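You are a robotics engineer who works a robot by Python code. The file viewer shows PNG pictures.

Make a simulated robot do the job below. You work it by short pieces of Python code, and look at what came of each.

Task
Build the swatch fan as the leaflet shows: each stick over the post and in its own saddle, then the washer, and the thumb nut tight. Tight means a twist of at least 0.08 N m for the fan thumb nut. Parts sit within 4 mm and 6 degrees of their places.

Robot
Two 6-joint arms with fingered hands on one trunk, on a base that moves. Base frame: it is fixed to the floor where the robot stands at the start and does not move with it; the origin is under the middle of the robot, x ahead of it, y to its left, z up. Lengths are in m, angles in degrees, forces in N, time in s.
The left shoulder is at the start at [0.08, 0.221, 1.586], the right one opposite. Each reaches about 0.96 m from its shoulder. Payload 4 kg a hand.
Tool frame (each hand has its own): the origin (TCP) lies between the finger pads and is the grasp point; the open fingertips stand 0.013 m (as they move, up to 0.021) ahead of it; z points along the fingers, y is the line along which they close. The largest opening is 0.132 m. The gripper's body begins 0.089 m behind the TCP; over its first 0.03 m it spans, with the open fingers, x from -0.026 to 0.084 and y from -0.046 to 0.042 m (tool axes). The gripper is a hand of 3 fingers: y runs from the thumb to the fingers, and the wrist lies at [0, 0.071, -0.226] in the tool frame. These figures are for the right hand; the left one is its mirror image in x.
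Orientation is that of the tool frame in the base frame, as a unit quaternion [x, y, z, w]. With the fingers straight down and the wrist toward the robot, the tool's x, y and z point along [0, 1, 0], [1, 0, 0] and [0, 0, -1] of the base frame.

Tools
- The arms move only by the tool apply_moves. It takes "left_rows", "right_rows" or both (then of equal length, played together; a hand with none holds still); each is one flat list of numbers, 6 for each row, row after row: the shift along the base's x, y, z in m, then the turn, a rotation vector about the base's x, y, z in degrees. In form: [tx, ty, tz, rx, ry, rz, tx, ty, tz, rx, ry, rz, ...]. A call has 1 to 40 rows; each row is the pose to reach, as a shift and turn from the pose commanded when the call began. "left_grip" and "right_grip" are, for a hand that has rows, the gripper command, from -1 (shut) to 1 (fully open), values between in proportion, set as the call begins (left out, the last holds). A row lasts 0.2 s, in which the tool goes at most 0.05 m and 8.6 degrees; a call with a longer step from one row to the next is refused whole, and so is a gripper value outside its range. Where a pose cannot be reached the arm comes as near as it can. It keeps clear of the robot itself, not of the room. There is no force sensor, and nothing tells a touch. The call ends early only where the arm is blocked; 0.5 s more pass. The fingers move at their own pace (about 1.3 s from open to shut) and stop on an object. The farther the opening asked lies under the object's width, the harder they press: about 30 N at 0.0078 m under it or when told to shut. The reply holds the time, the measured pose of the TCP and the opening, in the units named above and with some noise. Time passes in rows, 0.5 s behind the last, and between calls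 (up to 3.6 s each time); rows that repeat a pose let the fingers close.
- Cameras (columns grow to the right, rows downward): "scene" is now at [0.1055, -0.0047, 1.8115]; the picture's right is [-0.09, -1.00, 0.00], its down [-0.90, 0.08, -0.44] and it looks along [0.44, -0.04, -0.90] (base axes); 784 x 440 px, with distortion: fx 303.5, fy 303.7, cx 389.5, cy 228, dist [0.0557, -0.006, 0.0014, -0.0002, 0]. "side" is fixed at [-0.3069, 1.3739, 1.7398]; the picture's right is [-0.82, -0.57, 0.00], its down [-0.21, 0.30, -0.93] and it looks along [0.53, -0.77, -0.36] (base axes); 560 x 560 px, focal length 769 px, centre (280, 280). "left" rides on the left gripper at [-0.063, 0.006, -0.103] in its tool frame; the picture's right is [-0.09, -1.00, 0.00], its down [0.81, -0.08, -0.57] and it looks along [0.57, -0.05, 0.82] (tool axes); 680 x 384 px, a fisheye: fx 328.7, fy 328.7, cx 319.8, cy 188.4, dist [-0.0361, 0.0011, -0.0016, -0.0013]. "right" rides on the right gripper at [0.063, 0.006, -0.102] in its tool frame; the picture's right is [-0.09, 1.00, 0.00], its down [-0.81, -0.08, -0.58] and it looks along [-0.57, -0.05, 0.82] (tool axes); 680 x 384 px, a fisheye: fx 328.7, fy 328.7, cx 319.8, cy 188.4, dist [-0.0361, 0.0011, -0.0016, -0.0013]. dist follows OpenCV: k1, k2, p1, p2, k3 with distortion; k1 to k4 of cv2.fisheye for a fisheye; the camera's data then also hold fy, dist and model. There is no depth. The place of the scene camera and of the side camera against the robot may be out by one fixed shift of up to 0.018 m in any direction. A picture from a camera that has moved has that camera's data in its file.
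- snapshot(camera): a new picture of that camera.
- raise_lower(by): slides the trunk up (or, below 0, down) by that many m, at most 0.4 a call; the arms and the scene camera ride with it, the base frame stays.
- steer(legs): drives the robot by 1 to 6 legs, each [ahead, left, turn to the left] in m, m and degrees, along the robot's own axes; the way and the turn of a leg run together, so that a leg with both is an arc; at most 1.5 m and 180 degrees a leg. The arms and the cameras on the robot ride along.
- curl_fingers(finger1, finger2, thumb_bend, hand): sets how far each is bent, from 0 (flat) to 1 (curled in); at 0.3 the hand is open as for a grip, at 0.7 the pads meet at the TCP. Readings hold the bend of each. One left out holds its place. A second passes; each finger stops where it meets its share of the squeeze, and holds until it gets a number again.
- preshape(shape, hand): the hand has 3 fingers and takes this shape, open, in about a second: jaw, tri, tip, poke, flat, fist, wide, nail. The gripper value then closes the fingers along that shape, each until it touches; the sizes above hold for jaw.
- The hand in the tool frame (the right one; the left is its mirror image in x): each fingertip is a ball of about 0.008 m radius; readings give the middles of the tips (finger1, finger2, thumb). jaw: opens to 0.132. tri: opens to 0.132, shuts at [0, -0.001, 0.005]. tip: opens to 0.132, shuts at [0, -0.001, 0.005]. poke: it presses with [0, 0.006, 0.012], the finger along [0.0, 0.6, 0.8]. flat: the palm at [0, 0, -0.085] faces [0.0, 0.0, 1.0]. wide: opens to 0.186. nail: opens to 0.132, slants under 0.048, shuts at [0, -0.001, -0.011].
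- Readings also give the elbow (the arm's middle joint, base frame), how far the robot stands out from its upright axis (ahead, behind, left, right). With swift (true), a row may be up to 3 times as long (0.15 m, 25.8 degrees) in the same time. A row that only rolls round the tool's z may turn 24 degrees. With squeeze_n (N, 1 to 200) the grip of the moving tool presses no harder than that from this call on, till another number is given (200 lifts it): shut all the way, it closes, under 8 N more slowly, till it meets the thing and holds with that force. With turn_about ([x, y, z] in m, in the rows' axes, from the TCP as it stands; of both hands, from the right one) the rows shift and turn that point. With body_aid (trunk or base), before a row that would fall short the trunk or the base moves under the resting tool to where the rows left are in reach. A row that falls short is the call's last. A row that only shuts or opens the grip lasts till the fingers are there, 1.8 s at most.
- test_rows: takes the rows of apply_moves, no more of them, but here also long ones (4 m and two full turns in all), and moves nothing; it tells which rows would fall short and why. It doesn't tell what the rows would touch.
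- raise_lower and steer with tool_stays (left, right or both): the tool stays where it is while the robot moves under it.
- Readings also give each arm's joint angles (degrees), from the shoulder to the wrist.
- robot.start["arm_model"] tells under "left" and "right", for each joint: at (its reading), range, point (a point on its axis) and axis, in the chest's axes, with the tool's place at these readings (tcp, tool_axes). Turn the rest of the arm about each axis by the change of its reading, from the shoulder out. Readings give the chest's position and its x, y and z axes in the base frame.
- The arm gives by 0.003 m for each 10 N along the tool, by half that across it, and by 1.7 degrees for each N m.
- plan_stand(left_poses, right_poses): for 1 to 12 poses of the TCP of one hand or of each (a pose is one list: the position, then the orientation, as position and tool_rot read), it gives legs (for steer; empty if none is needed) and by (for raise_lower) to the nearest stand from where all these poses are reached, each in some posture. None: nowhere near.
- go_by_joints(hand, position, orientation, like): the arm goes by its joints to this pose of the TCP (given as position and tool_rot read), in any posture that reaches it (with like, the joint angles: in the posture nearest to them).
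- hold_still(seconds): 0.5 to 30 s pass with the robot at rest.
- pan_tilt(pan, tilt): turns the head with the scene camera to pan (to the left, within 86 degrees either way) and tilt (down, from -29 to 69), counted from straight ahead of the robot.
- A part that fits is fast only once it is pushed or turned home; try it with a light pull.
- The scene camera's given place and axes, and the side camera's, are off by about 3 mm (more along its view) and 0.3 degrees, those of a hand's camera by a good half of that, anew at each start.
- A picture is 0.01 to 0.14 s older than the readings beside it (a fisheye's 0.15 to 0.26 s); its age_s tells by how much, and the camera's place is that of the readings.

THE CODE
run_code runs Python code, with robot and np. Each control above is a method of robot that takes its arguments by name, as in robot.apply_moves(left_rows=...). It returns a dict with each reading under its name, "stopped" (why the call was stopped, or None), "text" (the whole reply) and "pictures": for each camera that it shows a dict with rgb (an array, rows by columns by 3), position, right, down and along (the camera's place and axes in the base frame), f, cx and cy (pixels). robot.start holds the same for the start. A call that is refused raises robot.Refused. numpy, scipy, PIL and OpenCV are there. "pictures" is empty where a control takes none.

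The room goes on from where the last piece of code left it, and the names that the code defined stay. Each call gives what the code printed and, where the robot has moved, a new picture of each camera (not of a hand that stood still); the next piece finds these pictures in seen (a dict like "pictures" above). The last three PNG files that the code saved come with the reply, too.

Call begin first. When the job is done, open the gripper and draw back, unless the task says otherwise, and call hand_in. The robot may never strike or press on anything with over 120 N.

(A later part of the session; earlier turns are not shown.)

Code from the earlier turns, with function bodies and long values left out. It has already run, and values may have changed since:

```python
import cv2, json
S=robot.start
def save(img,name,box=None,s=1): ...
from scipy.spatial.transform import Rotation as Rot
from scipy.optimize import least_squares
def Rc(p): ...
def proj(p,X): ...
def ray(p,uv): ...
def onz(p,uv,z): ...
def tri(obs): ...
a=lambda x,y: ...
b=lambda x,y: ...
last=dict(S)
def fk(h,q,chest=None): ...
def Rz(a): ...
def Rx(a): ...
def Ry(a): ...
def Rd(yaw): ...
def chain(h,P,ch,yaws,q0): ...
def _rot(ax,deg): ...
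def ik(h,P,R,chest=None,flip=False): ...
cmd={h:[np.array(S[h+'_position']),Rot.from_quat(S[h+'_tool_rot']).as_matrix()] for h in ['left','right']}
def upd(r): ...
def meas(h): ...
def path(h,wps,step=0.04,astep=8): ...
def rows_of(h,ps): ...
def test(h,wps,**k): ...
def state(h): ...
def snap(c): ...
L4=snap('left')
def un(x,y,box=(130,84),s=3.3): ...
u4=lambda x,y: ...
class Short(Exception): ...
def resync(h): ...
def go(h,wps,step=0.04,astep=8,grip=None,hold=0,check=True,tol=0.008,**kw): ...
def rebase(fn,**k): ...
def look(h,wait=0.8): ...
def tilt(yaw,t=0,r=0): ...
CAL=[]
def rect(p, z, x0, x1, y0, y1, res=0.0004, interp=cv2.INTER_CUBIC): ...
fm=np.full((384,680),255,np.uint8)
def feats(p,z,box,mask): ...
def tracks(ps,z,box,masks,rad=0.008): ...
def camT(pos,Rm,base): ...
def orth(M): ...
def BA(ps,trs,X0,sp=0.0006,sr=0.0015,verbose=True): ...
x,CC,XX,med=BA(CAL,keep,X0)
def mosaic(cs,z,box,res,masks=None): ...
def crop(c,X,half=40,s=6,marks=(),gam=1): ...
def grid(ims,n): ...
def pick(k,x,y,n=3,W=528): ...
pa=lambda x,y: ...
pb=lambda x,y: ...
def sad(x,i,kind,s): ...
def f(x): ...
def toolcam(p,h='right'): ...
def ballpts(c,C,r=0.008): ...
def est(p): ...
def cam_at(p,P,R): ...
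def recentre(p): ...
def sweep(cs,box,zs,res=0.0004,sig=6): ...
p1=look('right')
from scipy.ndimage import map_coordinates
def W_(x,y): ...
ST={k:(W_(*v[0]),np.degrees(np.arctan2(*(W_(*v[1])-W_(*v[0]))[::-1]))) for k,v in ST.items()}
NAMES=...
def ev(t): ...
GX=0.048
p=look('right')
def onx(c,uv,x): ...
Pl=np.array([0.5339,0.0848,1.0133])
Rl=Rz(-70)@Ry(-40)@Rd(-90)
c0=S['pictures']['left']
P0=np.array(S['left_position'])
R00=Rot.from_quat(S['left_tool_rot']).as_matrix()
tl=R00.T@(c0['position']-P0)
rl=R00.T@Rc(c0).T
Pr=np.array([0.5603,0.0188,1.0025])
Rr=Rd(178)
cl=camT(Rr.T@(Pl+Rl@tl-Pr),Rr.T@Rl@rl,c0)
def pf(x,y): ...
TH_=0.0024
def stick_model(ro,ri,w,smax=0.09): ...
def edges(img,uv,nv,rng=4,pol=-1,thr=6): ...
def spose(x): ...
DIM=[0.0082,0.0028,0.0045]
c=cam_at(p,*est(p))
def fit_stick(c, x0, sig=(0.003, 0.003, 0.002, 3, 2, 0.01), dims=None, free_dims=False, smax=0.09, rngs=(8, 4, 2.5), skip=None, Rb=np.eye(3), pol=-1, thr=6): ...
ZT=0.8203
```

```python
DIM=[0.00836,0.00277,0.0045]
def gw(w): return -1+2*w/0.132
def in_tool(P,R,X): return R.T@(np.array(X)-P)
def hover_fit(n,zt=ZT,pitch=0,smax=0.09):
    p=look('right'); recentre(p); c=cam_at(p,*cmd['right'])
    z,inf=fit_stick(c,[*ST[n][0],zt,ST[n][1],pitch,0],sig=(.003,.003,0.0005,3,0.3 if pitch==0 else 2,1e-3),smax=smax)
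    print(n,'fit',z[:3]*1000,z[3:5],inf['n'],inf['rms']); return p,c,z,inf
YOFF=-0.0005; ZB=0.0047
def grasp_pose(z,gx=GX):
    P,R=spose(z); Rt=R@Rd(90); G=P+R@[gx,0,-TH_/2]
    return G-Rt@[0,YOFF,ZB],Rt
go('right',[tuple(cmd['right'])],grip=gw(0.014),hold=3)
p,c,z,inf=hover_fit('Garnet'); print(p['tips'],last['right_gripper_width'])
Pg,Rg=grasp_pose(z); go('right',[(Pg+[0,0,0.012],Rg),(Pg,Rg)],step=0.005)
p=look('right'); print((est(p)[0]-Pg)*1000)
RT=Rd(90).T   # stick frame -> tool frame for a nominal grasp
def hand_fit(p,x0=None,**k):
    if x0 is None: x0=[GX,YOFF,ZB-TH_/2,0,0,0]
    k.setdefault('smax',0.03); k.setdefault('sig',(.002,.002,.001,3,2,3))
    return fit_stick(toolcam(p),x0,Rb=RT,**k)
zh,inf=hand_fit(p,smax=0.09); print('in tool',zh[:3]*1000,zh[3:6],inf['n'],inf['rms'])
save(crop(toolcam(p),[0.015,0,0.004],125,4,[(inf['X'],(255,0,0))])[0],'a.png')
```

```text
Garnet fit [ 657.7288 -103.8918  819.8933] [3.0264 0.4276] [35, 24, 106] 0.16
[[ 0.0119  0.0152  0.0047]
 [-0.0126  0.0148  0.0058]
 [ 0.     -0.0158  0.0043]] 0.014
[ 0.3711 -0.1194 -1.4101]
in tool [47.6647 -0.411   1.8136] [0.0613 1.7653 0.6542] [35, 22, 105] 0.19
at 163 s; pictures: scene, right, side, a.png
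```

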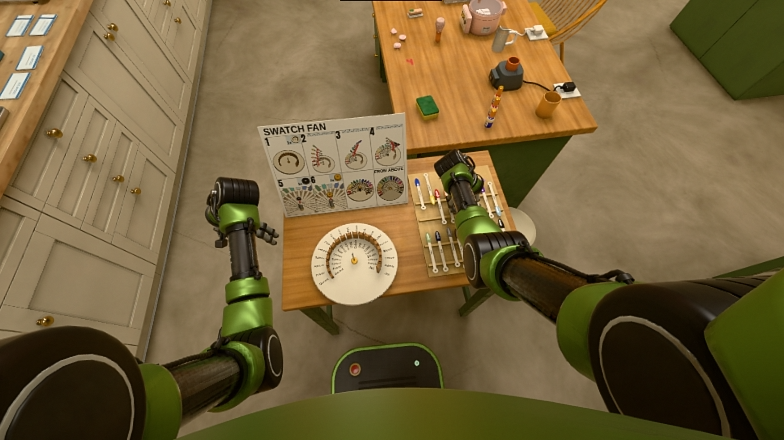

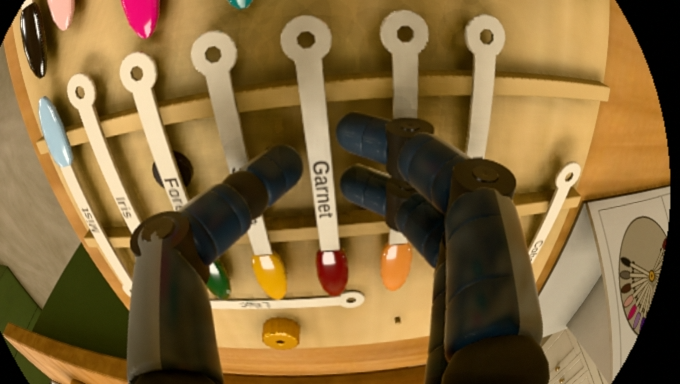

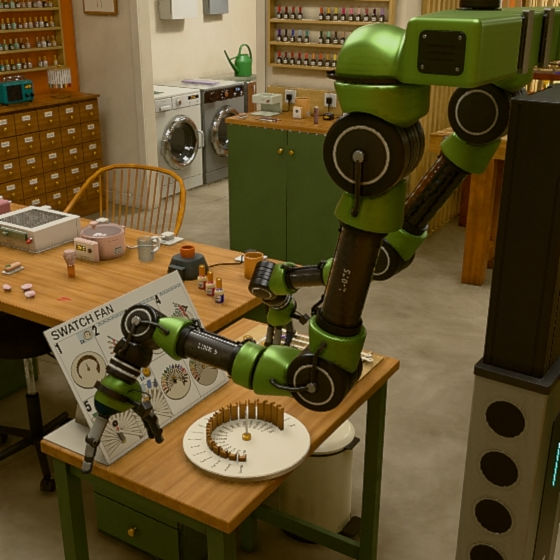

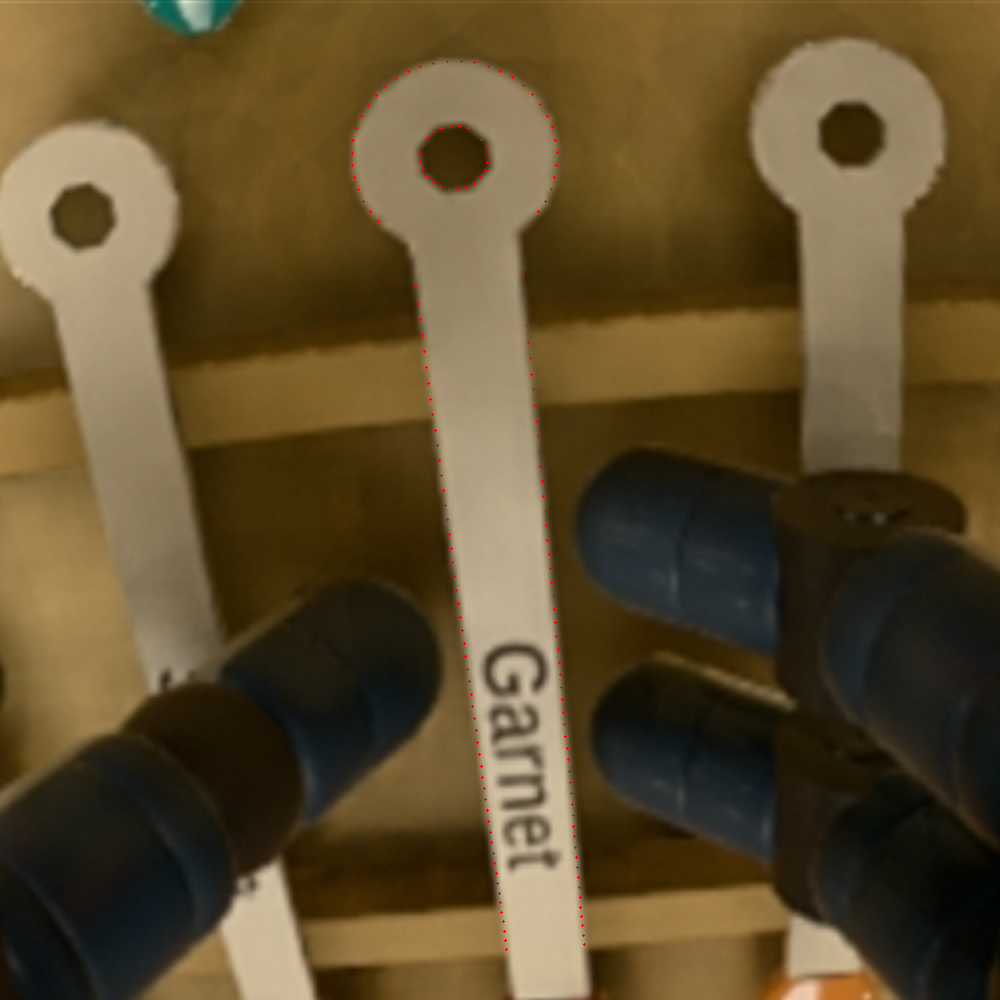

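```python
def strip(c,P,R,s0=-0.012,s1=0.135,w=0.012,res=0.0001):
    s,t=np.meshgrid(np.arange(s0,s1,res),np.arange(w,-w,-res)); X=P+s.reshape(-1,1)*R[:,0]+t.reshape(-1,1)*R[:,1]
    uv=proj(c,X).reshape(*s.shape,2).astype(np.float32); return cv2.remap(c['rgb'],uv[...,0],uv[...,1],cv2.INTER_CUBIC)
def border(c,P,R):
    im=strip(c,P,R,0.088,0.100,0.004).astype(np.float32); im=cv2.GaussianBlur(im,(0,0),1.5)
    L=np.log(im+8); g=np.linalg.norm(L[:,4:]-L[:,:-4],axis=2); pr=np.median(g,0)
    k=pr.argmax(); lo,hi=max(0,k-8),k+9; w=np.maximum(pr[lo:hi]-0.5*pr[k],0)
    return 0.088+0.0001*(2+(w*np.arange(len(pr))[lo:hi]).sum()/w.sum())
for i,n in ((7,'Garnet'),(8,'Garnet'),(10,'Garnet'),(11,'Garnet'),(8,'Apricot'),(11,'Saffron'),(7,'Forest'),(1,'Pebble'),(1,'Ink'),(1,'Sage'),(5,'Lagoon'),(5,'Cocoa'),(0,'Blush')):
    z,inf=fit_stick(CC[i],[*ST[n][0],ZT,2.9,0,0],sig=(.003,.003,1e-6,3,1e-3,1e-3)); print(n,round(border(CC[i],*spose(z))*1000,2),end='; ')
c=cam_at(p,Pg,Rg)
for zz in (0.8193,0.8203,0.8213):
    z,inf=fit_stick(c,[*ST['Garnet'][0],zz,2.9,0,0],sig=(.003,.003,1e-6,3,1e-3,1e-3)); print(zz,border(c,*spose(z)))
```

```text
Garnet 94.37; Garnet 94.73; Garnet 94.95; Garnet 95.27; Apricot 94.24; Saffron 95.72; Forest 93.97; Pebble 94.14; Ink 95.02; Sage 94.01; Lagoon 93.85; Cocoa 93.99; Blush 93.74; 0.8193 0.09744463172905794
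0.8203 0.09651900346459717
0.8213 0.09558263402460787
at 163 s; pictures: none, as the robot has not moved
```

```python
ims=[]
for cc in (CC[7],CC[11],c):
    z,inf=fit_stick(cc,[*ST['Garnet'][0],ZT,2.9,0,0],sig=(.003,.003,1e-6,3,1e-3,1e-3)); im=strip(cc,*spose(z),w=0.009); 
    for s in (0,0.094): cv2.line(im,(int((s+0.012)/1e-4),0),(int((s+0.012)/1e-4),179),(0,255,0),1)
    ims.append(im)
save(np.vstack(ims),'a.png')
def label_shift(A,B,s0=0.04,s1=0.08):
    a0,a1=int((s0+0.012)/1e-4),int((s1+0.012)/1e-4)
    def pre(I):
        g=np.log(I[...,1].astype(np.float32)+8); h=len(g)//2; g=g[h-36:h+36]; g=cv2.GaussianBlur(g,(0,0),2); return g-cv2.blur(g,(61,1))
    r=cv2.matchTemplate(pre(B)[:,a0-50:a1+50],pre(A)[:,a0:a1],cv2.TM_CCOEFF_NORMED)[0]; k=int(np.clip(r.argmax(),1,len(r)-2))
    return (k-50+0.5*(r[k-1]-r[k+1])/(r[k-1]-2*r[k]+r[k+1]))*1e-4,float(r[k])
print(label_shift(ims[0],ims[1]),label_shift(ims[0],ims[2]))
```

```text
(np.float32(-0.00017829088), 0.884695827960968) (np.float32(0.0011370744), 0.7188553214073181)
at 163 s; pictures: a.png
```

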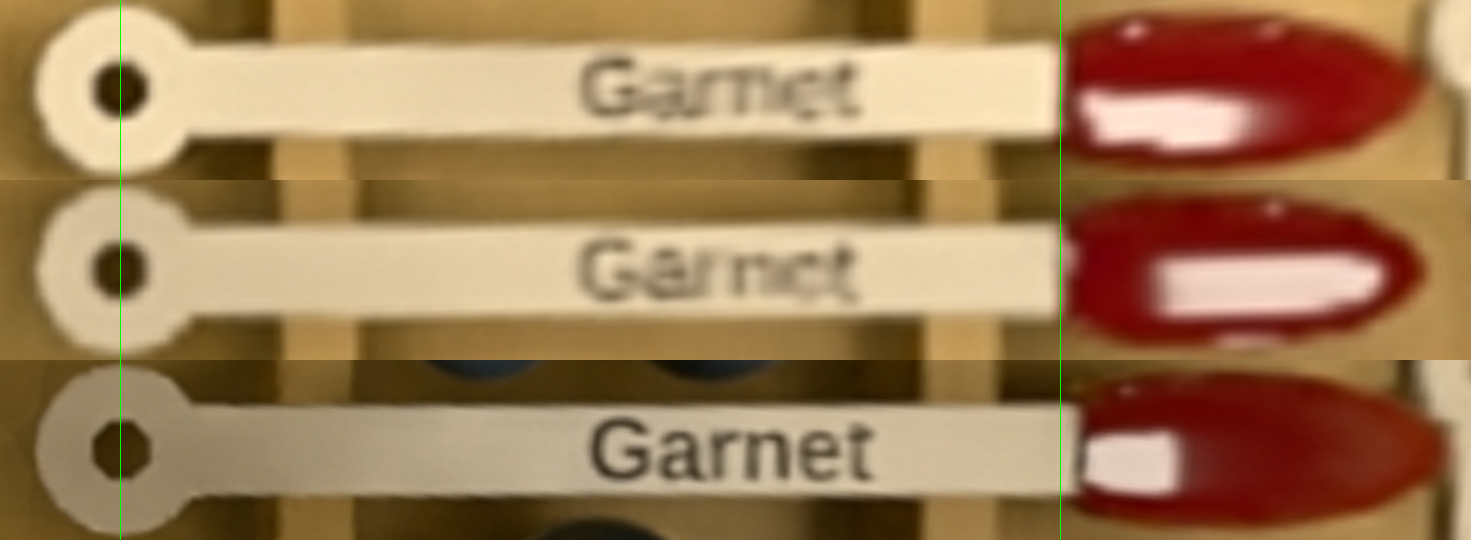

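```python
TPL={}
for n in NAMES:
    if n in('Cobalt','Lemon','Lilac'): continue
    L=[]
    for cc in CC[:12]:
        X=np.r_[ST[n][0],ZT]+np.outer([-0.009,0,0.04,0.06,0.08],ev(ST[n][1])); uv=proj(cc,X)
        if not((uv[:,0]>45)&(uv[:,0]<625)&(uv[:,1]>4)&(uv[:,1]<378)).all() or not all(fm[int(v),int(u)] for u,v in uv): continue
        z,inf=fit_stick(cc,[*ST[n][0],ZT,ST[n][1],0,0],sig=(.001,.001,1e-6,1,1e-3,1e-3),rngs=(3,2.5)); L.append((np.linalg.norm(uv[2]-uv[4]),strip(cc,*spose(z),w=0.009)))
    L.sort(key=lambda t:-t[0]); TPL[n]=np.mean([l[1] for l in L[:3]],0).astype(np.uint8); print(n,len(L),end='; ')
def level_fit(c,n,x0,Rb=np.eye(3),smax=0.09):
    # keep the tilt, find the depth from the label
    z=np.array(x0,float)
    for it in range(3):
        z,inf=fit_stick(c,z[:6],sig=(.003,.003,1e-6,3,1e-3,1e-3),Rb=Rb,smax=smax,rngs=(8,4,2.5) if it==0 else (2.5,))
        P,R=spose(z); R=Rb@R; sh,q=label_shift(TPL[n],strip(c,P,R,w=0.009))
        if it<2: z[:3]=c['position']+(P-c['position'])*0.06/(0.06+sh)
    inf['q']=round(q,2); inf['sh']=round(float(sh)*1000,2); return z,inf
def pregrasp_err(n,p,gx=GX):
    zh,inf=level_fit(toolcam(p),n,[gx,YOFF,ZB-TH_/2,0,0,0],RT); print('in tool',zh[:3]*1000,zh[3:6],inf['n'],inf['rms'],inf['q'],inf['sh']); return zh
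zh=pregrasp_err('Garnet',p)
dz=zh[2]-(ZB-TH_/2); go('right',[(cmd['right'][0]-[0,0,dz],Rg)])
p=look('right'); zh=pregrasp_err('Garnet',p); print((est(p)[0]-cmd['right'][0])*1000)
```

```text
Garnet 11; Poppy 11; Apricot 12; Saffron 8; Sage 1; Forest 7; Lagoon 4; Mist 5; Ink 2; Iris 8; Fuchsia 3; Blush 4; Cocoa 3; Pebble 3; Jet 3; in tool [47.7986 -0.3188  0.5345] [0.1286 0.     0.    ] [35, 24, 99] 0.32 0.81 -0.0
in tool [47.8044 -0.5769  3.6986] [0.1936 0.     0.    ] [33, 24, 100] 0.31 0.82 -0.0
[ 0.0315  0.4558 -0.9488]
at 165 s; pictures: scene, right, side
```

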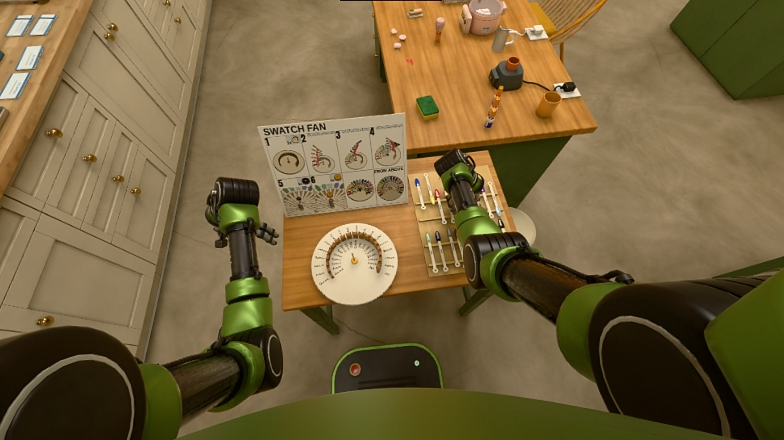

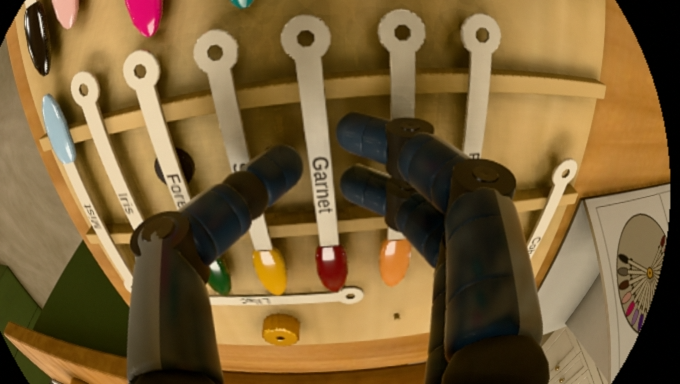

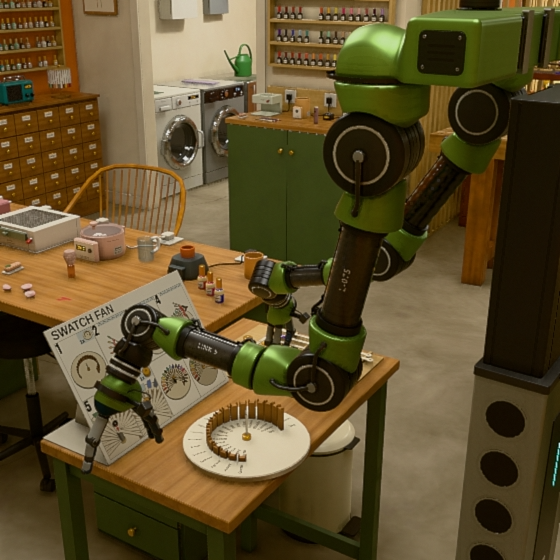

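```python
def stick_world(n,p,x0=None):
    P,R=est(p); c=cam_at(p,P,R)
    z,inf=level_fit(c,n,[*ST[n][0],ZT,ST[n][1],0,0] if x0 is None else x0)
    print(n,'world',z[:3]*1000,z[3:5].round(2),inf['n'],inf['rms'],inf['q']); cmd['right']=[P,R]; return z
z=stick_world('Garnet',p); Pg,Rg=grasp_pose(z); print('corr',(Pg-cmd['right'][0])*1000)
go('right',[(Pg,Rg)]); pre=look('right'); z=stick_world('Garnet',pre); print('corr',(grasp_pose(z)[0]-cmd['right'][0])*1000)
go('right',[tuple(cmd['right'])],grip=-1,squeeze_n=8,hold=6)
pc=look('right'); print(last['right_gripper_width'],pc['tips'])
go('right',[(cmd['right'][0]+[0,0,0.02],cmd['right'][1])],step=0.006)
pl=look('right'); print(last['right_gripper_width'],pl['tips'])
ims=[]
for q in (pre,pc,pl):
    zh,inf=hand_fit(q,smax=0.09); print(zh[:3]*1000,zh[3:6],inf['n'],inf['rms']); ims.append(q['rgb'][0:310,230:410])
save(np.hstack(ims),'a.png',None,3)
```

```text
Garnet world [ 658.0075 -103.3002  821.1148] [3. 0.] [34, 23, 102] 0.28 0.83
corr [ 0.224   0.1098 -0.4369]
Garnet world [ 658.0515 -104.0197  821.3432] [3.02 0.  ] [33, 23, 100] 0.31 0.83
corr [-0.1597  0.0444 -0.2963]
0.004 [[ 0.0123  0.0087  0.0045]
 [-0.012   0.0103  0.0048]
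 [ 0.0006 -0.0108  0.0037]]
0.0 [[ 0.0121  0.003   0.0041]
 [-0.0125  0.0027  0.0042]
 [ 0.0004 -0.0036  0.0025]]
[48.1139 -0.2083  4.4739] [-0.4183  2.5979  0.4937] [34, 19, 106] 0.19
[48.2053 -2.2028  4.694 ] [ 1.0734  2.3865 12.2297] [29, 24, 79] 0.24
[48.8569 -3.1705 10.3244] [ 2.5217  0.4943 22.3463] [16, 19, 51] 0.37
at 171 s; pictures: scene, right, side, a.png
```

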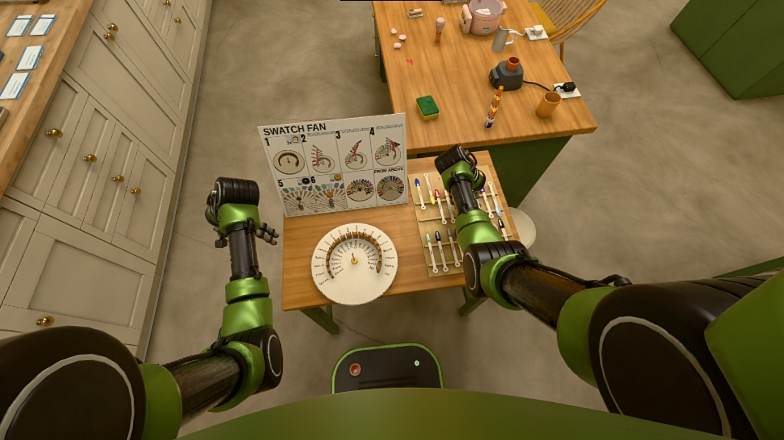

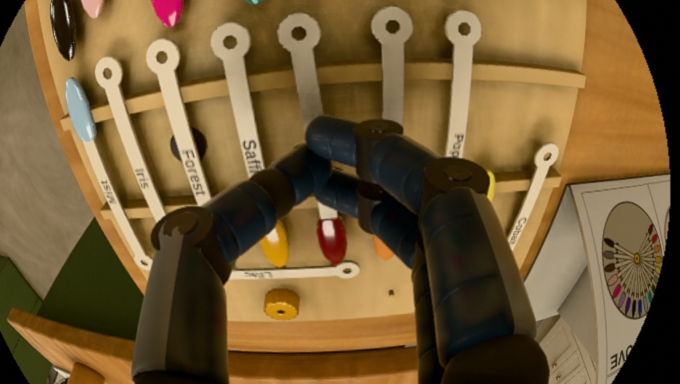

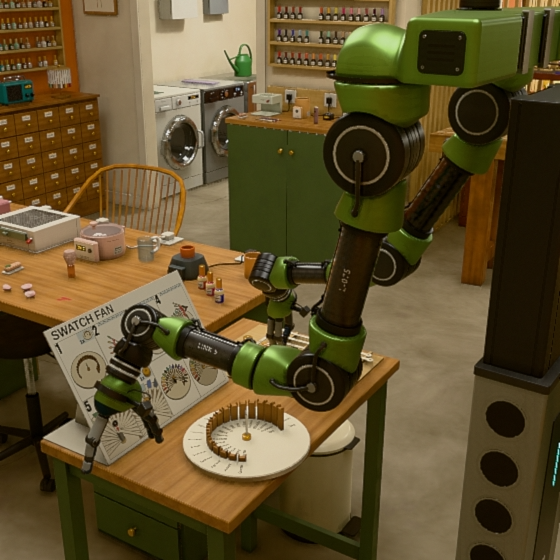

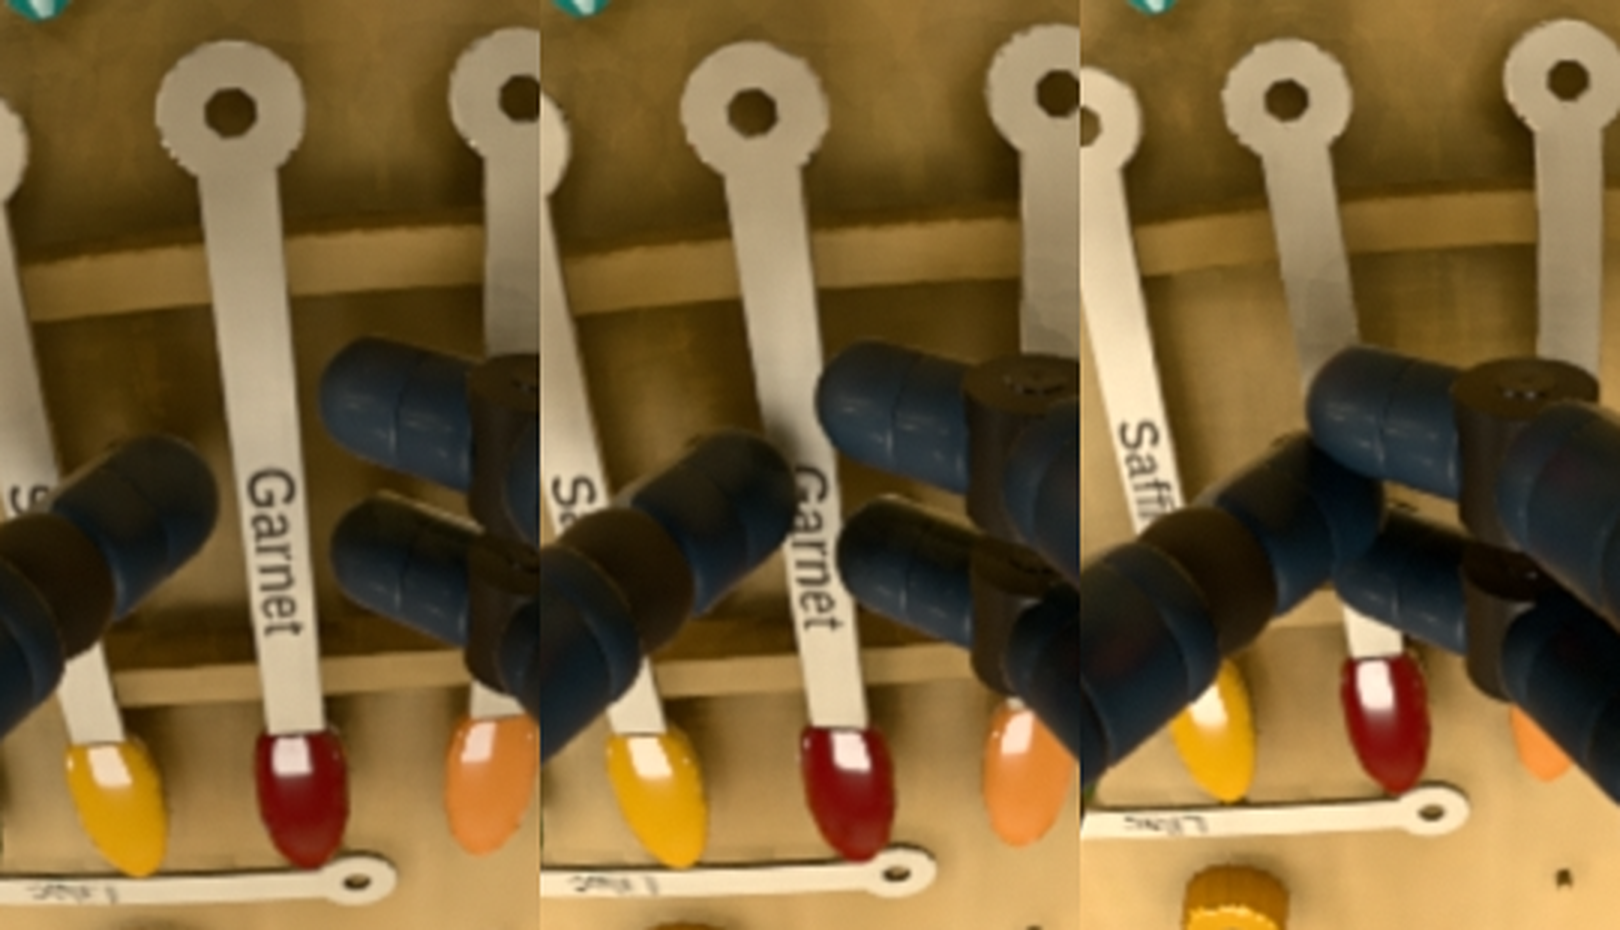

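```python
go('right',[tuple(cmd['right'])],grip=gw(0.014),hold=4)
q=CAL[14]; c=toolcam(q); print(q['tips'])
nom=np.array([[0.012,0.074,0.005],[-0.012,0.074,0.005],[0,-0.075,0.004]])
av=np.mean([CAL[i]['rgb'] for i in range(19)],0).astype(np.uint8); c['rgb']=av
ims=[crop(c,T,35,8,[(ballpts(c,T),(255,0,0)),(ballpts(c,T-[0,0,0.003]),(0,255,0))],0.7)[0] for T in nom]
save(np.hstack(ims),'a.png')
```

```text
[[ 0.0123  0.074   0.0049]
 [-0.0117  0.0741  0.0053]
 [-0.0002 -0.0749  0.0028]]
at 173 s; pictures: scene, right, side, a.png
```

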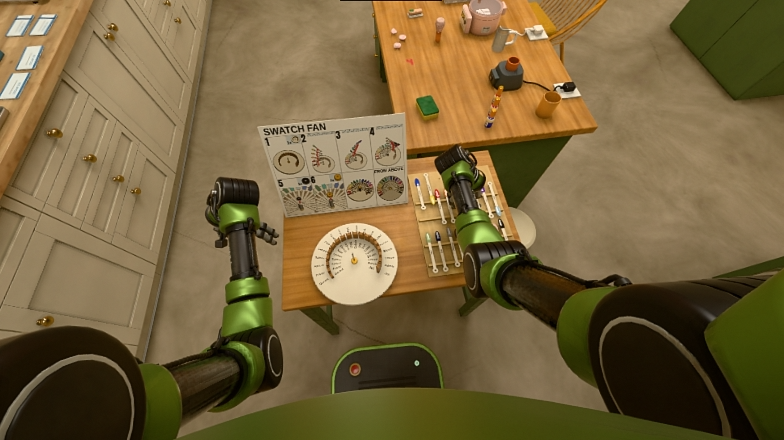

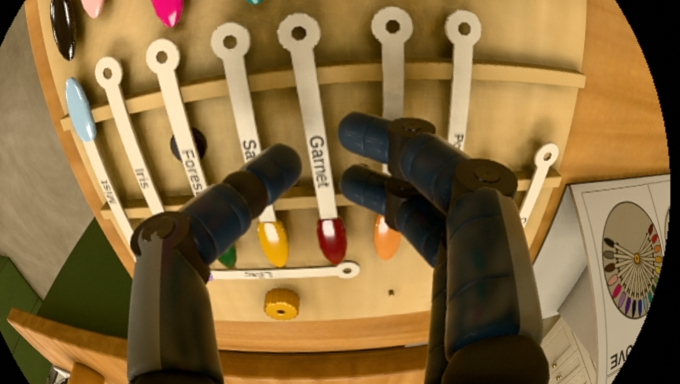

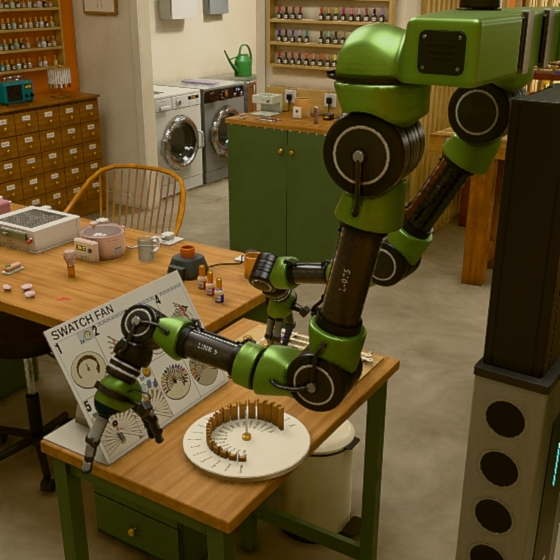

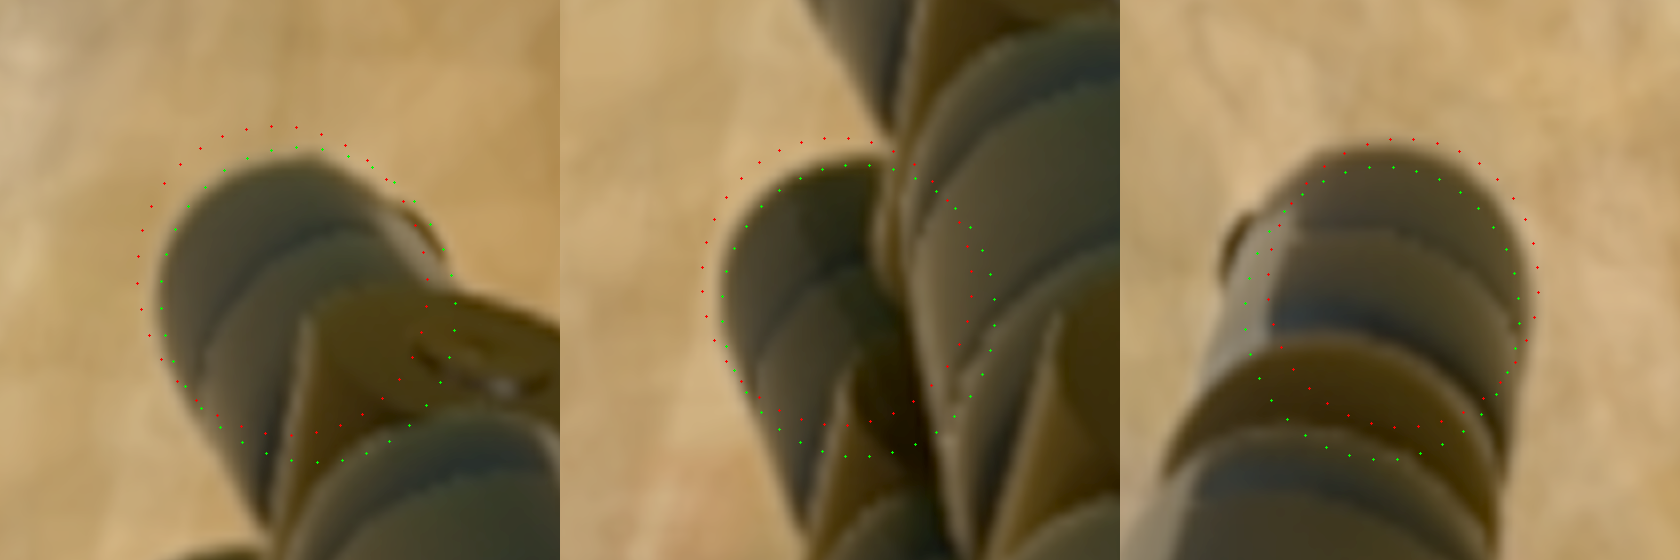

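```python
p=look('right'); ST['Garnet']=(ST['Garnet'][0]+[0,-0.002],4.2); z=stick_world('Garnet',p); ST['Garnet']=(z[:2],z[3])
Pg,Rg=grasp_pose(z); go('right',[(Pg+[0,0,0.008],Rg),(Pg,Rg)],step=0.005)
ref=None
for k in range(6):
    go('right',[(Pg-[0,0,0.001*k],Rg)]); p=look('right',0.5)
    if ref is None: ref=p; Rref=est(p)[1]
    c=cam_at(p,np.zeros(3),Rref); zz,inf=level_fit(c,'Garnet',[*(Rref@[GX,YOFF,ZB-TH_/2-0.001*k]),z[3],0,0])
    g=lambda im,b: cv2.GaussianBlur(im[b[1]:b[3],b[0]:b[2]].astype(np.float32).mean(2),(0,0),1)
    sh=[np.round(cv2.phaseCorrelate(g(ref['rgb'],b),g(p['rgb'],b))[0],2) for b in ((385,118,435,150),(225,165,265,205))]
    print(k,(Rref.T@zz[:3]*1000).round(2),(est(p)[0][2]*1000).round(1),p['tips'][:,2],sh)
```

```text
Garnet world [ 659.0882 -108.1475  820.976 ] [5.84 0.  ] [34, 24, 105] 0.21 0.88
0 [48.42 -0.36  4.04] 825.9 [0.0052 0.0055 0.0035] [array([0., 0.]), array([0., 0.])]
1 [48.34 -0.65  2.37] 822.6 [0.0052 0.0055 0.0035] [array([ 0.02, -0.04]), array([-0.31,  0.21])]
2 [48.44 -0.85  1.53] 823.1 [0.0052 0.0055 0.0035] [array([-0.  , -0.01]), array([ 0.4 , -0.56])]
3 [48.4  -0.01  0.63] 822.0 [0.0052 0.0055 0.0035] [array([-0.01, -0.12]), array([-0.27, -0.06])]
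4 [48.51 -0.15 -0.29] 820.9 [0.0052 0.0055 0.0035] [array([-0.02, -0.09]), array([ 0.07, -0.12])]
5 [48.52 -0.18 -0.44] 820.7 [0.0052 0.0055 0.0035] [array([ 0.03, -0.15]), array([ 0.04, -0.11])]
at 181 s; pictures: scene, right, side
```

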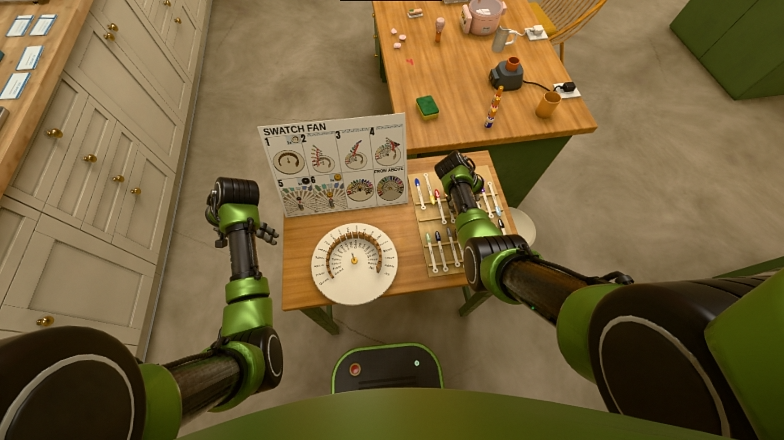

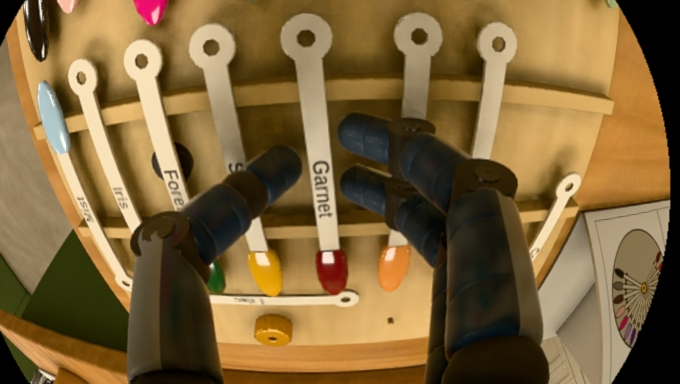

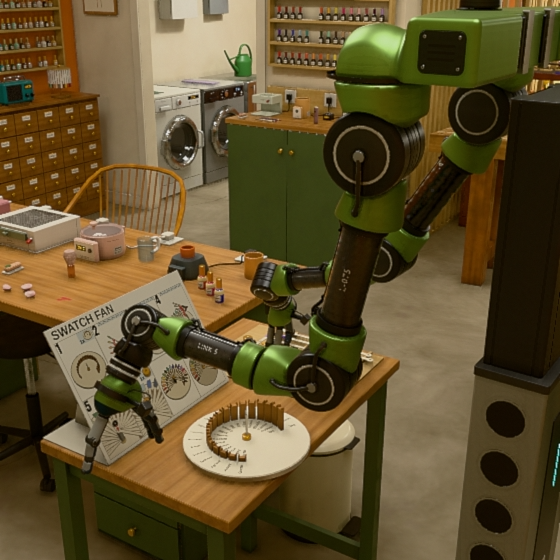

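```python
go('right',[(Pg-[0,0,0.0032],Rg)]); pre=look('right',0.5)
zz,inf=level_fit(cam_at(pre,np.zeros(3),Rref),'Garnet',[*(Rref@[GX,YOFF,0.0005]),z[3],0,0]); print(Rref.T@zz[:3]*1000)
go('right',[tuple(cmd['right'])],grip=-1,squeeze_n=5,hold=8)
pc=look('right'); print(last['right_gripper_width'],pc['tips'])
pc2=look('right',2); print(last['right_gripper_width'],pc2['tips'])
ims=[]
for q in (pre,pc,pc2):
    zh,inf=hand_fit(q,[GX,YOFF,0.0005,0,0,0],smax=0.09); print(zh[:3]*1000,zh[3:6],inf['n'],inf['rms']); ims.append(q['rgb'][0:310,230:410])
save(np.hstack(ims),'a.png',None,3)
```

```text
[48.5614 -0.5025  0.6503]
0.0064 [[ 0.012   0.0119  0.0045]
 [-0.012   0.0117  0.005 ]
 [-0.0002 -0.0113  0.0042]]
0.0064 [[ 0.012   0.0119  0.0045]
 [-0.012   0.0117  0.005 ]
 [-0.0002 -0.0113  0.0042]]
[48.5748 -0.5109  0.675 ] [-0.1196  3.0019 -0.4705] [34, 23, 104] 0.18
[48.5645  1.3631  0.2289] [-1.3377  2.1707 -2.6581] [31, 22, 89] 0.21
[48.5628  1.374   0.2824] [-1.3497  2.0915 -2.775 ] [31, 22, 89] 0.2
at 188 s; pictures: scene, right, side, a.png
```

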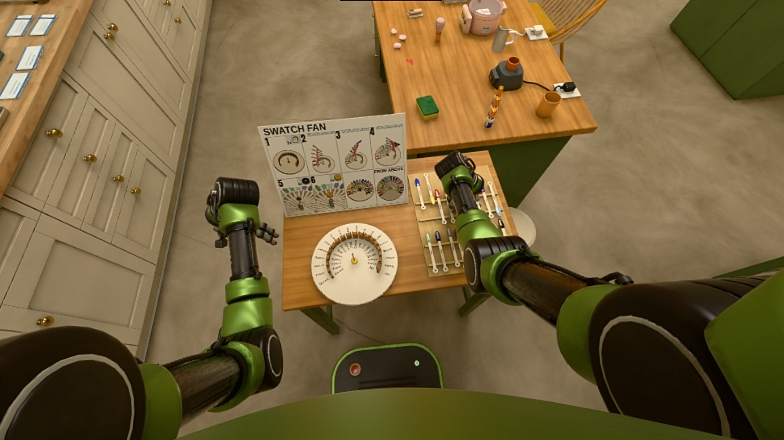

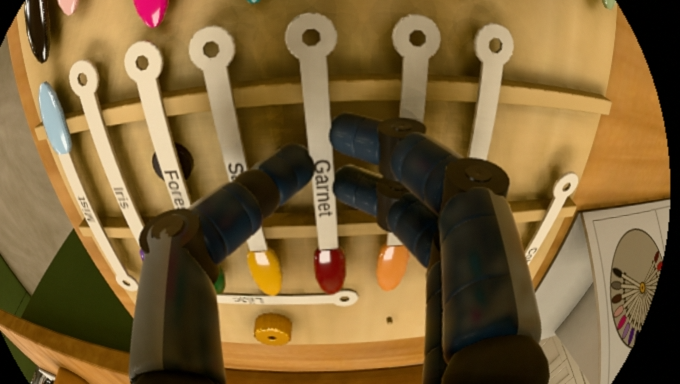

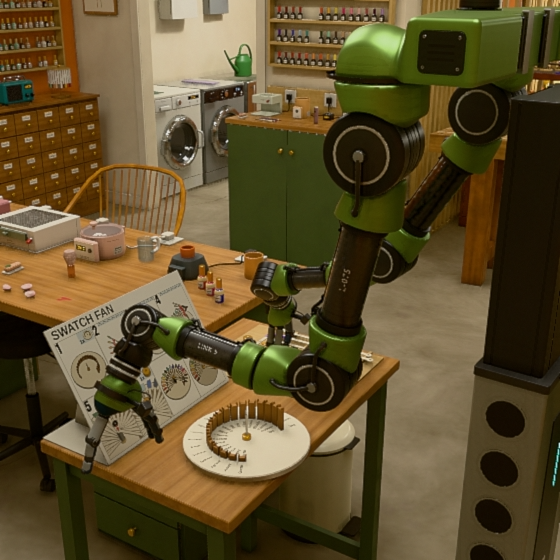

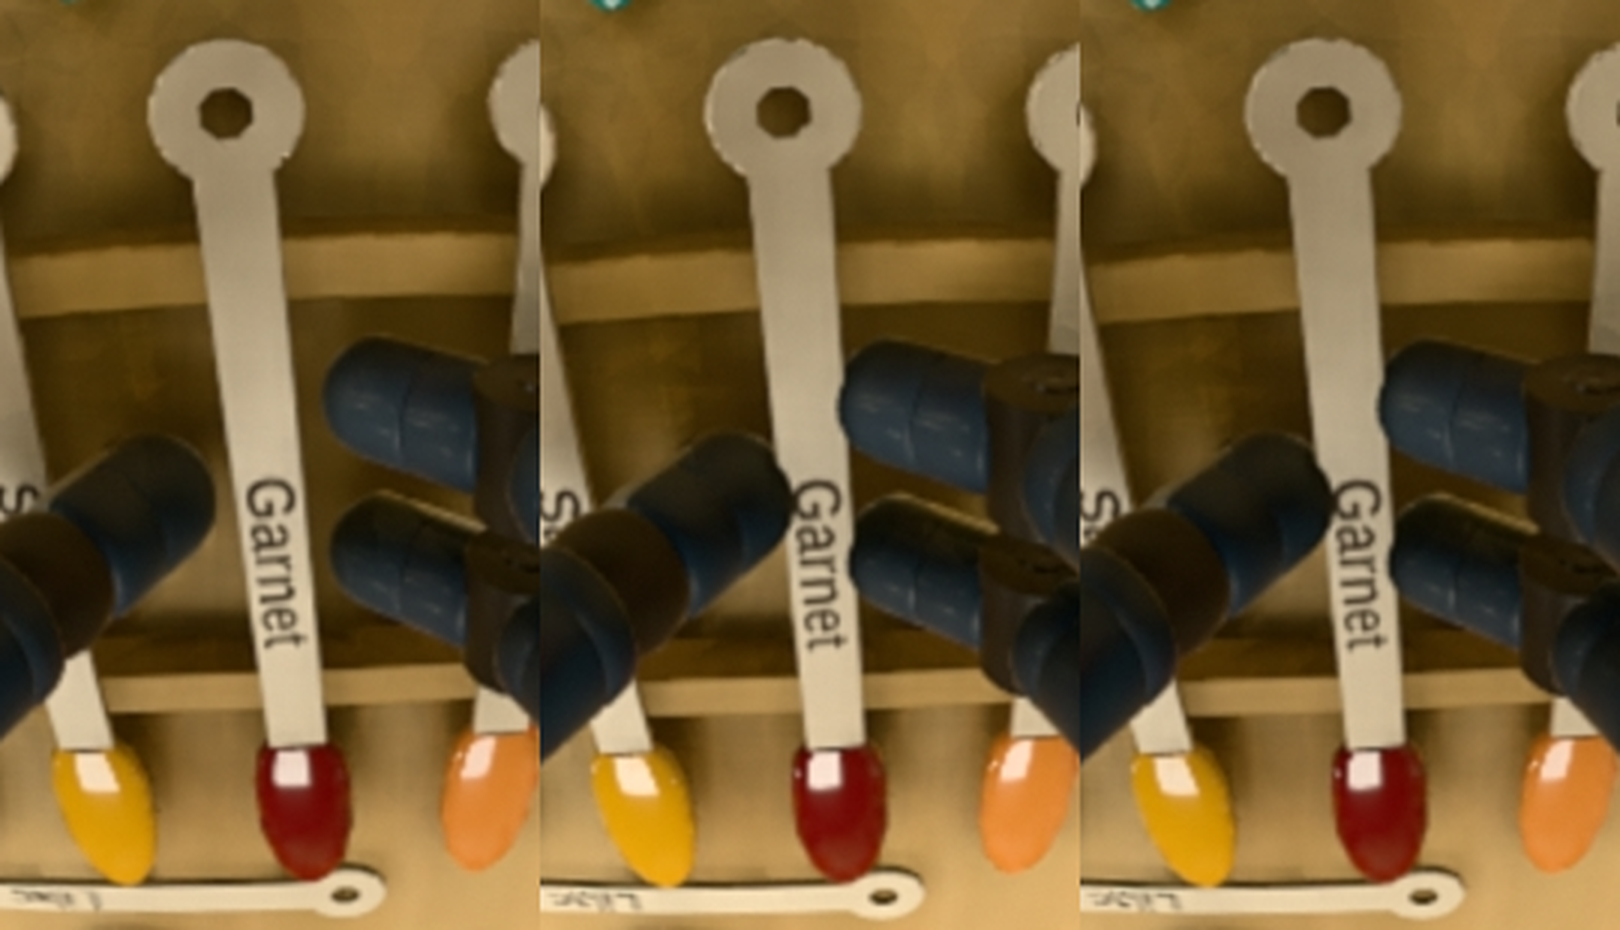

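```python
go('right',[(cmd['right'][0]+[0,0,0.03],cmd['right'][1])],step=0.006)
ims=[]
for w in (0.5,3,6):
    q=look('right',w); zh,inf=hand_fit(q,[GX,0.001,0.0005,-1,0,0],smax=0.09); print(last['right_gripper_width'],zh[:3]*1000,zh[3:6],inf['n'],inf['rms']); ims.append(q['rgb'][0:310,230:410])
    zh,inf=level_fit(toolcam(q),'Garnet',[GX,0.001,0.0005,-1,0,0],RT); print('   level',zh[:3]*1000,zh[3],inf['q'])
save(np.hstack(ims),'a.png',None,3)
```

```text
0.0058 [48.597   0.4228  0.4606] [-1.0328  4.284  -1.9802] [34, 15, 91] 0.19
   level [48.5556  0.4081  0.4834] -0.8534724267749747 0.79
0.006 [48.4704  0.9133  0.3081] [-1.3797  3.9419  0.3021] [32, 15, 91] 0.24
   level [48.4181  0.8773  0.5749] -1.1740983209272289 0.78
0.006 [48.4671  0.9216  0.3291] [-1.387   4.0115 -0.6658] [31, 14, 91] 0.23
   level [48.4286  0.8798  0.5595] -1.1705426160754389 0.78
at 199 s; pictures: scene, right, side, a.png
```

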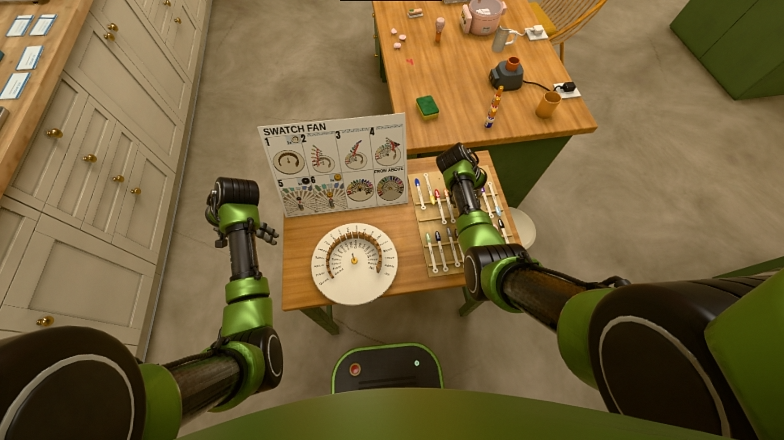

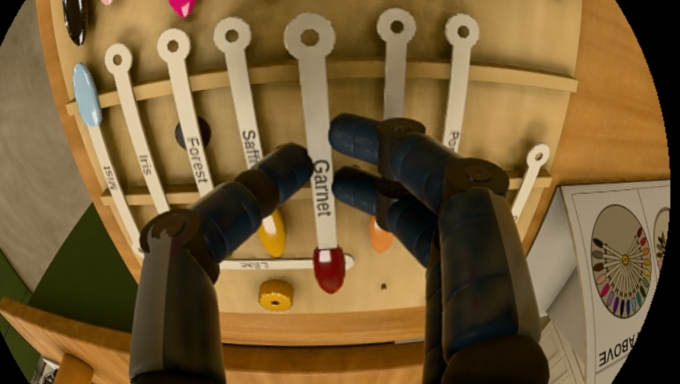

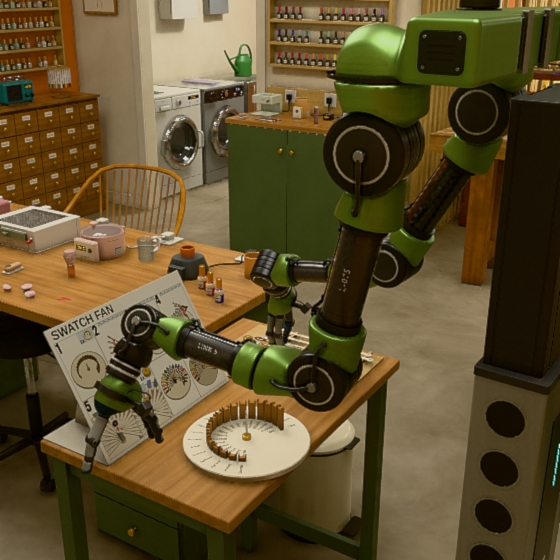

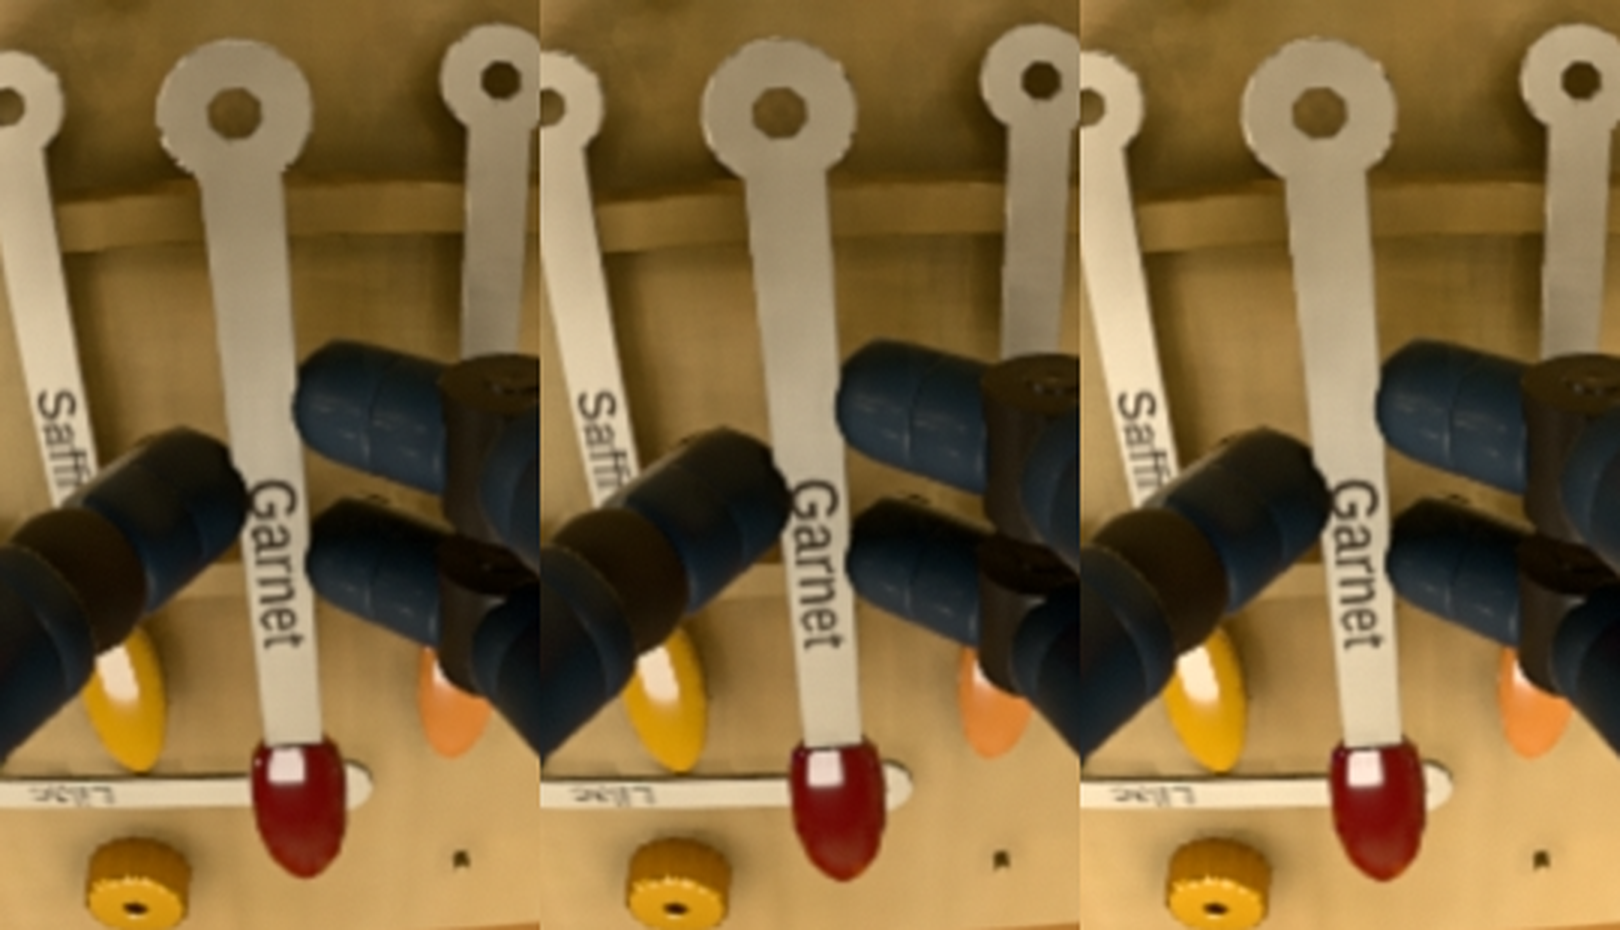

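```python
POST=np.array([0.5445,0.2621,0.8863]); T0=120.86; Z0=0.8272
def theta(i): return T0-14.0*i
def tool_for(zh,X,th):
    # tool pose that puts the hole (top face) at X and the stick along th
    R=Rd(th+90-zh[3]); return np.array(X)-R@zh[:3],R
ZH=zh.copy(); i=0
P1,R1=tool_for(ZH,POST+[0,0,0.03]+0.015*ev(theta(i)+90),theta(i))
go('right',[([*cmd['right'][0][:2],0.92],cmd['right'][1]),([0.56,0.12,0.93],Rd(150)),(P1,R1)])
p=look('right'); print(recentre(p)*1000)
P1,R1=tool_for(ZH,POST+[0,0,0.007]+0.015*ev(theta(i)+90),theta(i))
go('right',[(P1,R1)],step=0.01); p=look('right'); print(recentre(p)*1000); state('right')
c=cam_at(p,*cmd['right'])
def circ(C,r,n=24): t=np.linspace(0,2*np.pi,n,endpoint=False); return np.array(C)+r*np.c_[np.cos(t),np.sin(t),0*t]
save(crop(c,POST+0.007*ev(theta(i)+90),60,8,[(circ(POST,0.00225),(255,0,0))])[0],'a.png')
```

```text
[-0.2386 -0.1901 -0.2481]
[-0.2935  0.3812  0.1931]
right P [0.5081 0.2971 0.8944] dP [1.7092 0.7902 0.3473] dR [ 0.0391 -0.0061  0.0769] w 0.006 q [-48.5, 0.3, 0.0, 94.4, -12.9, -56.8, -160.2]
at 206 s; pictures: scene, right, side, a.png
```

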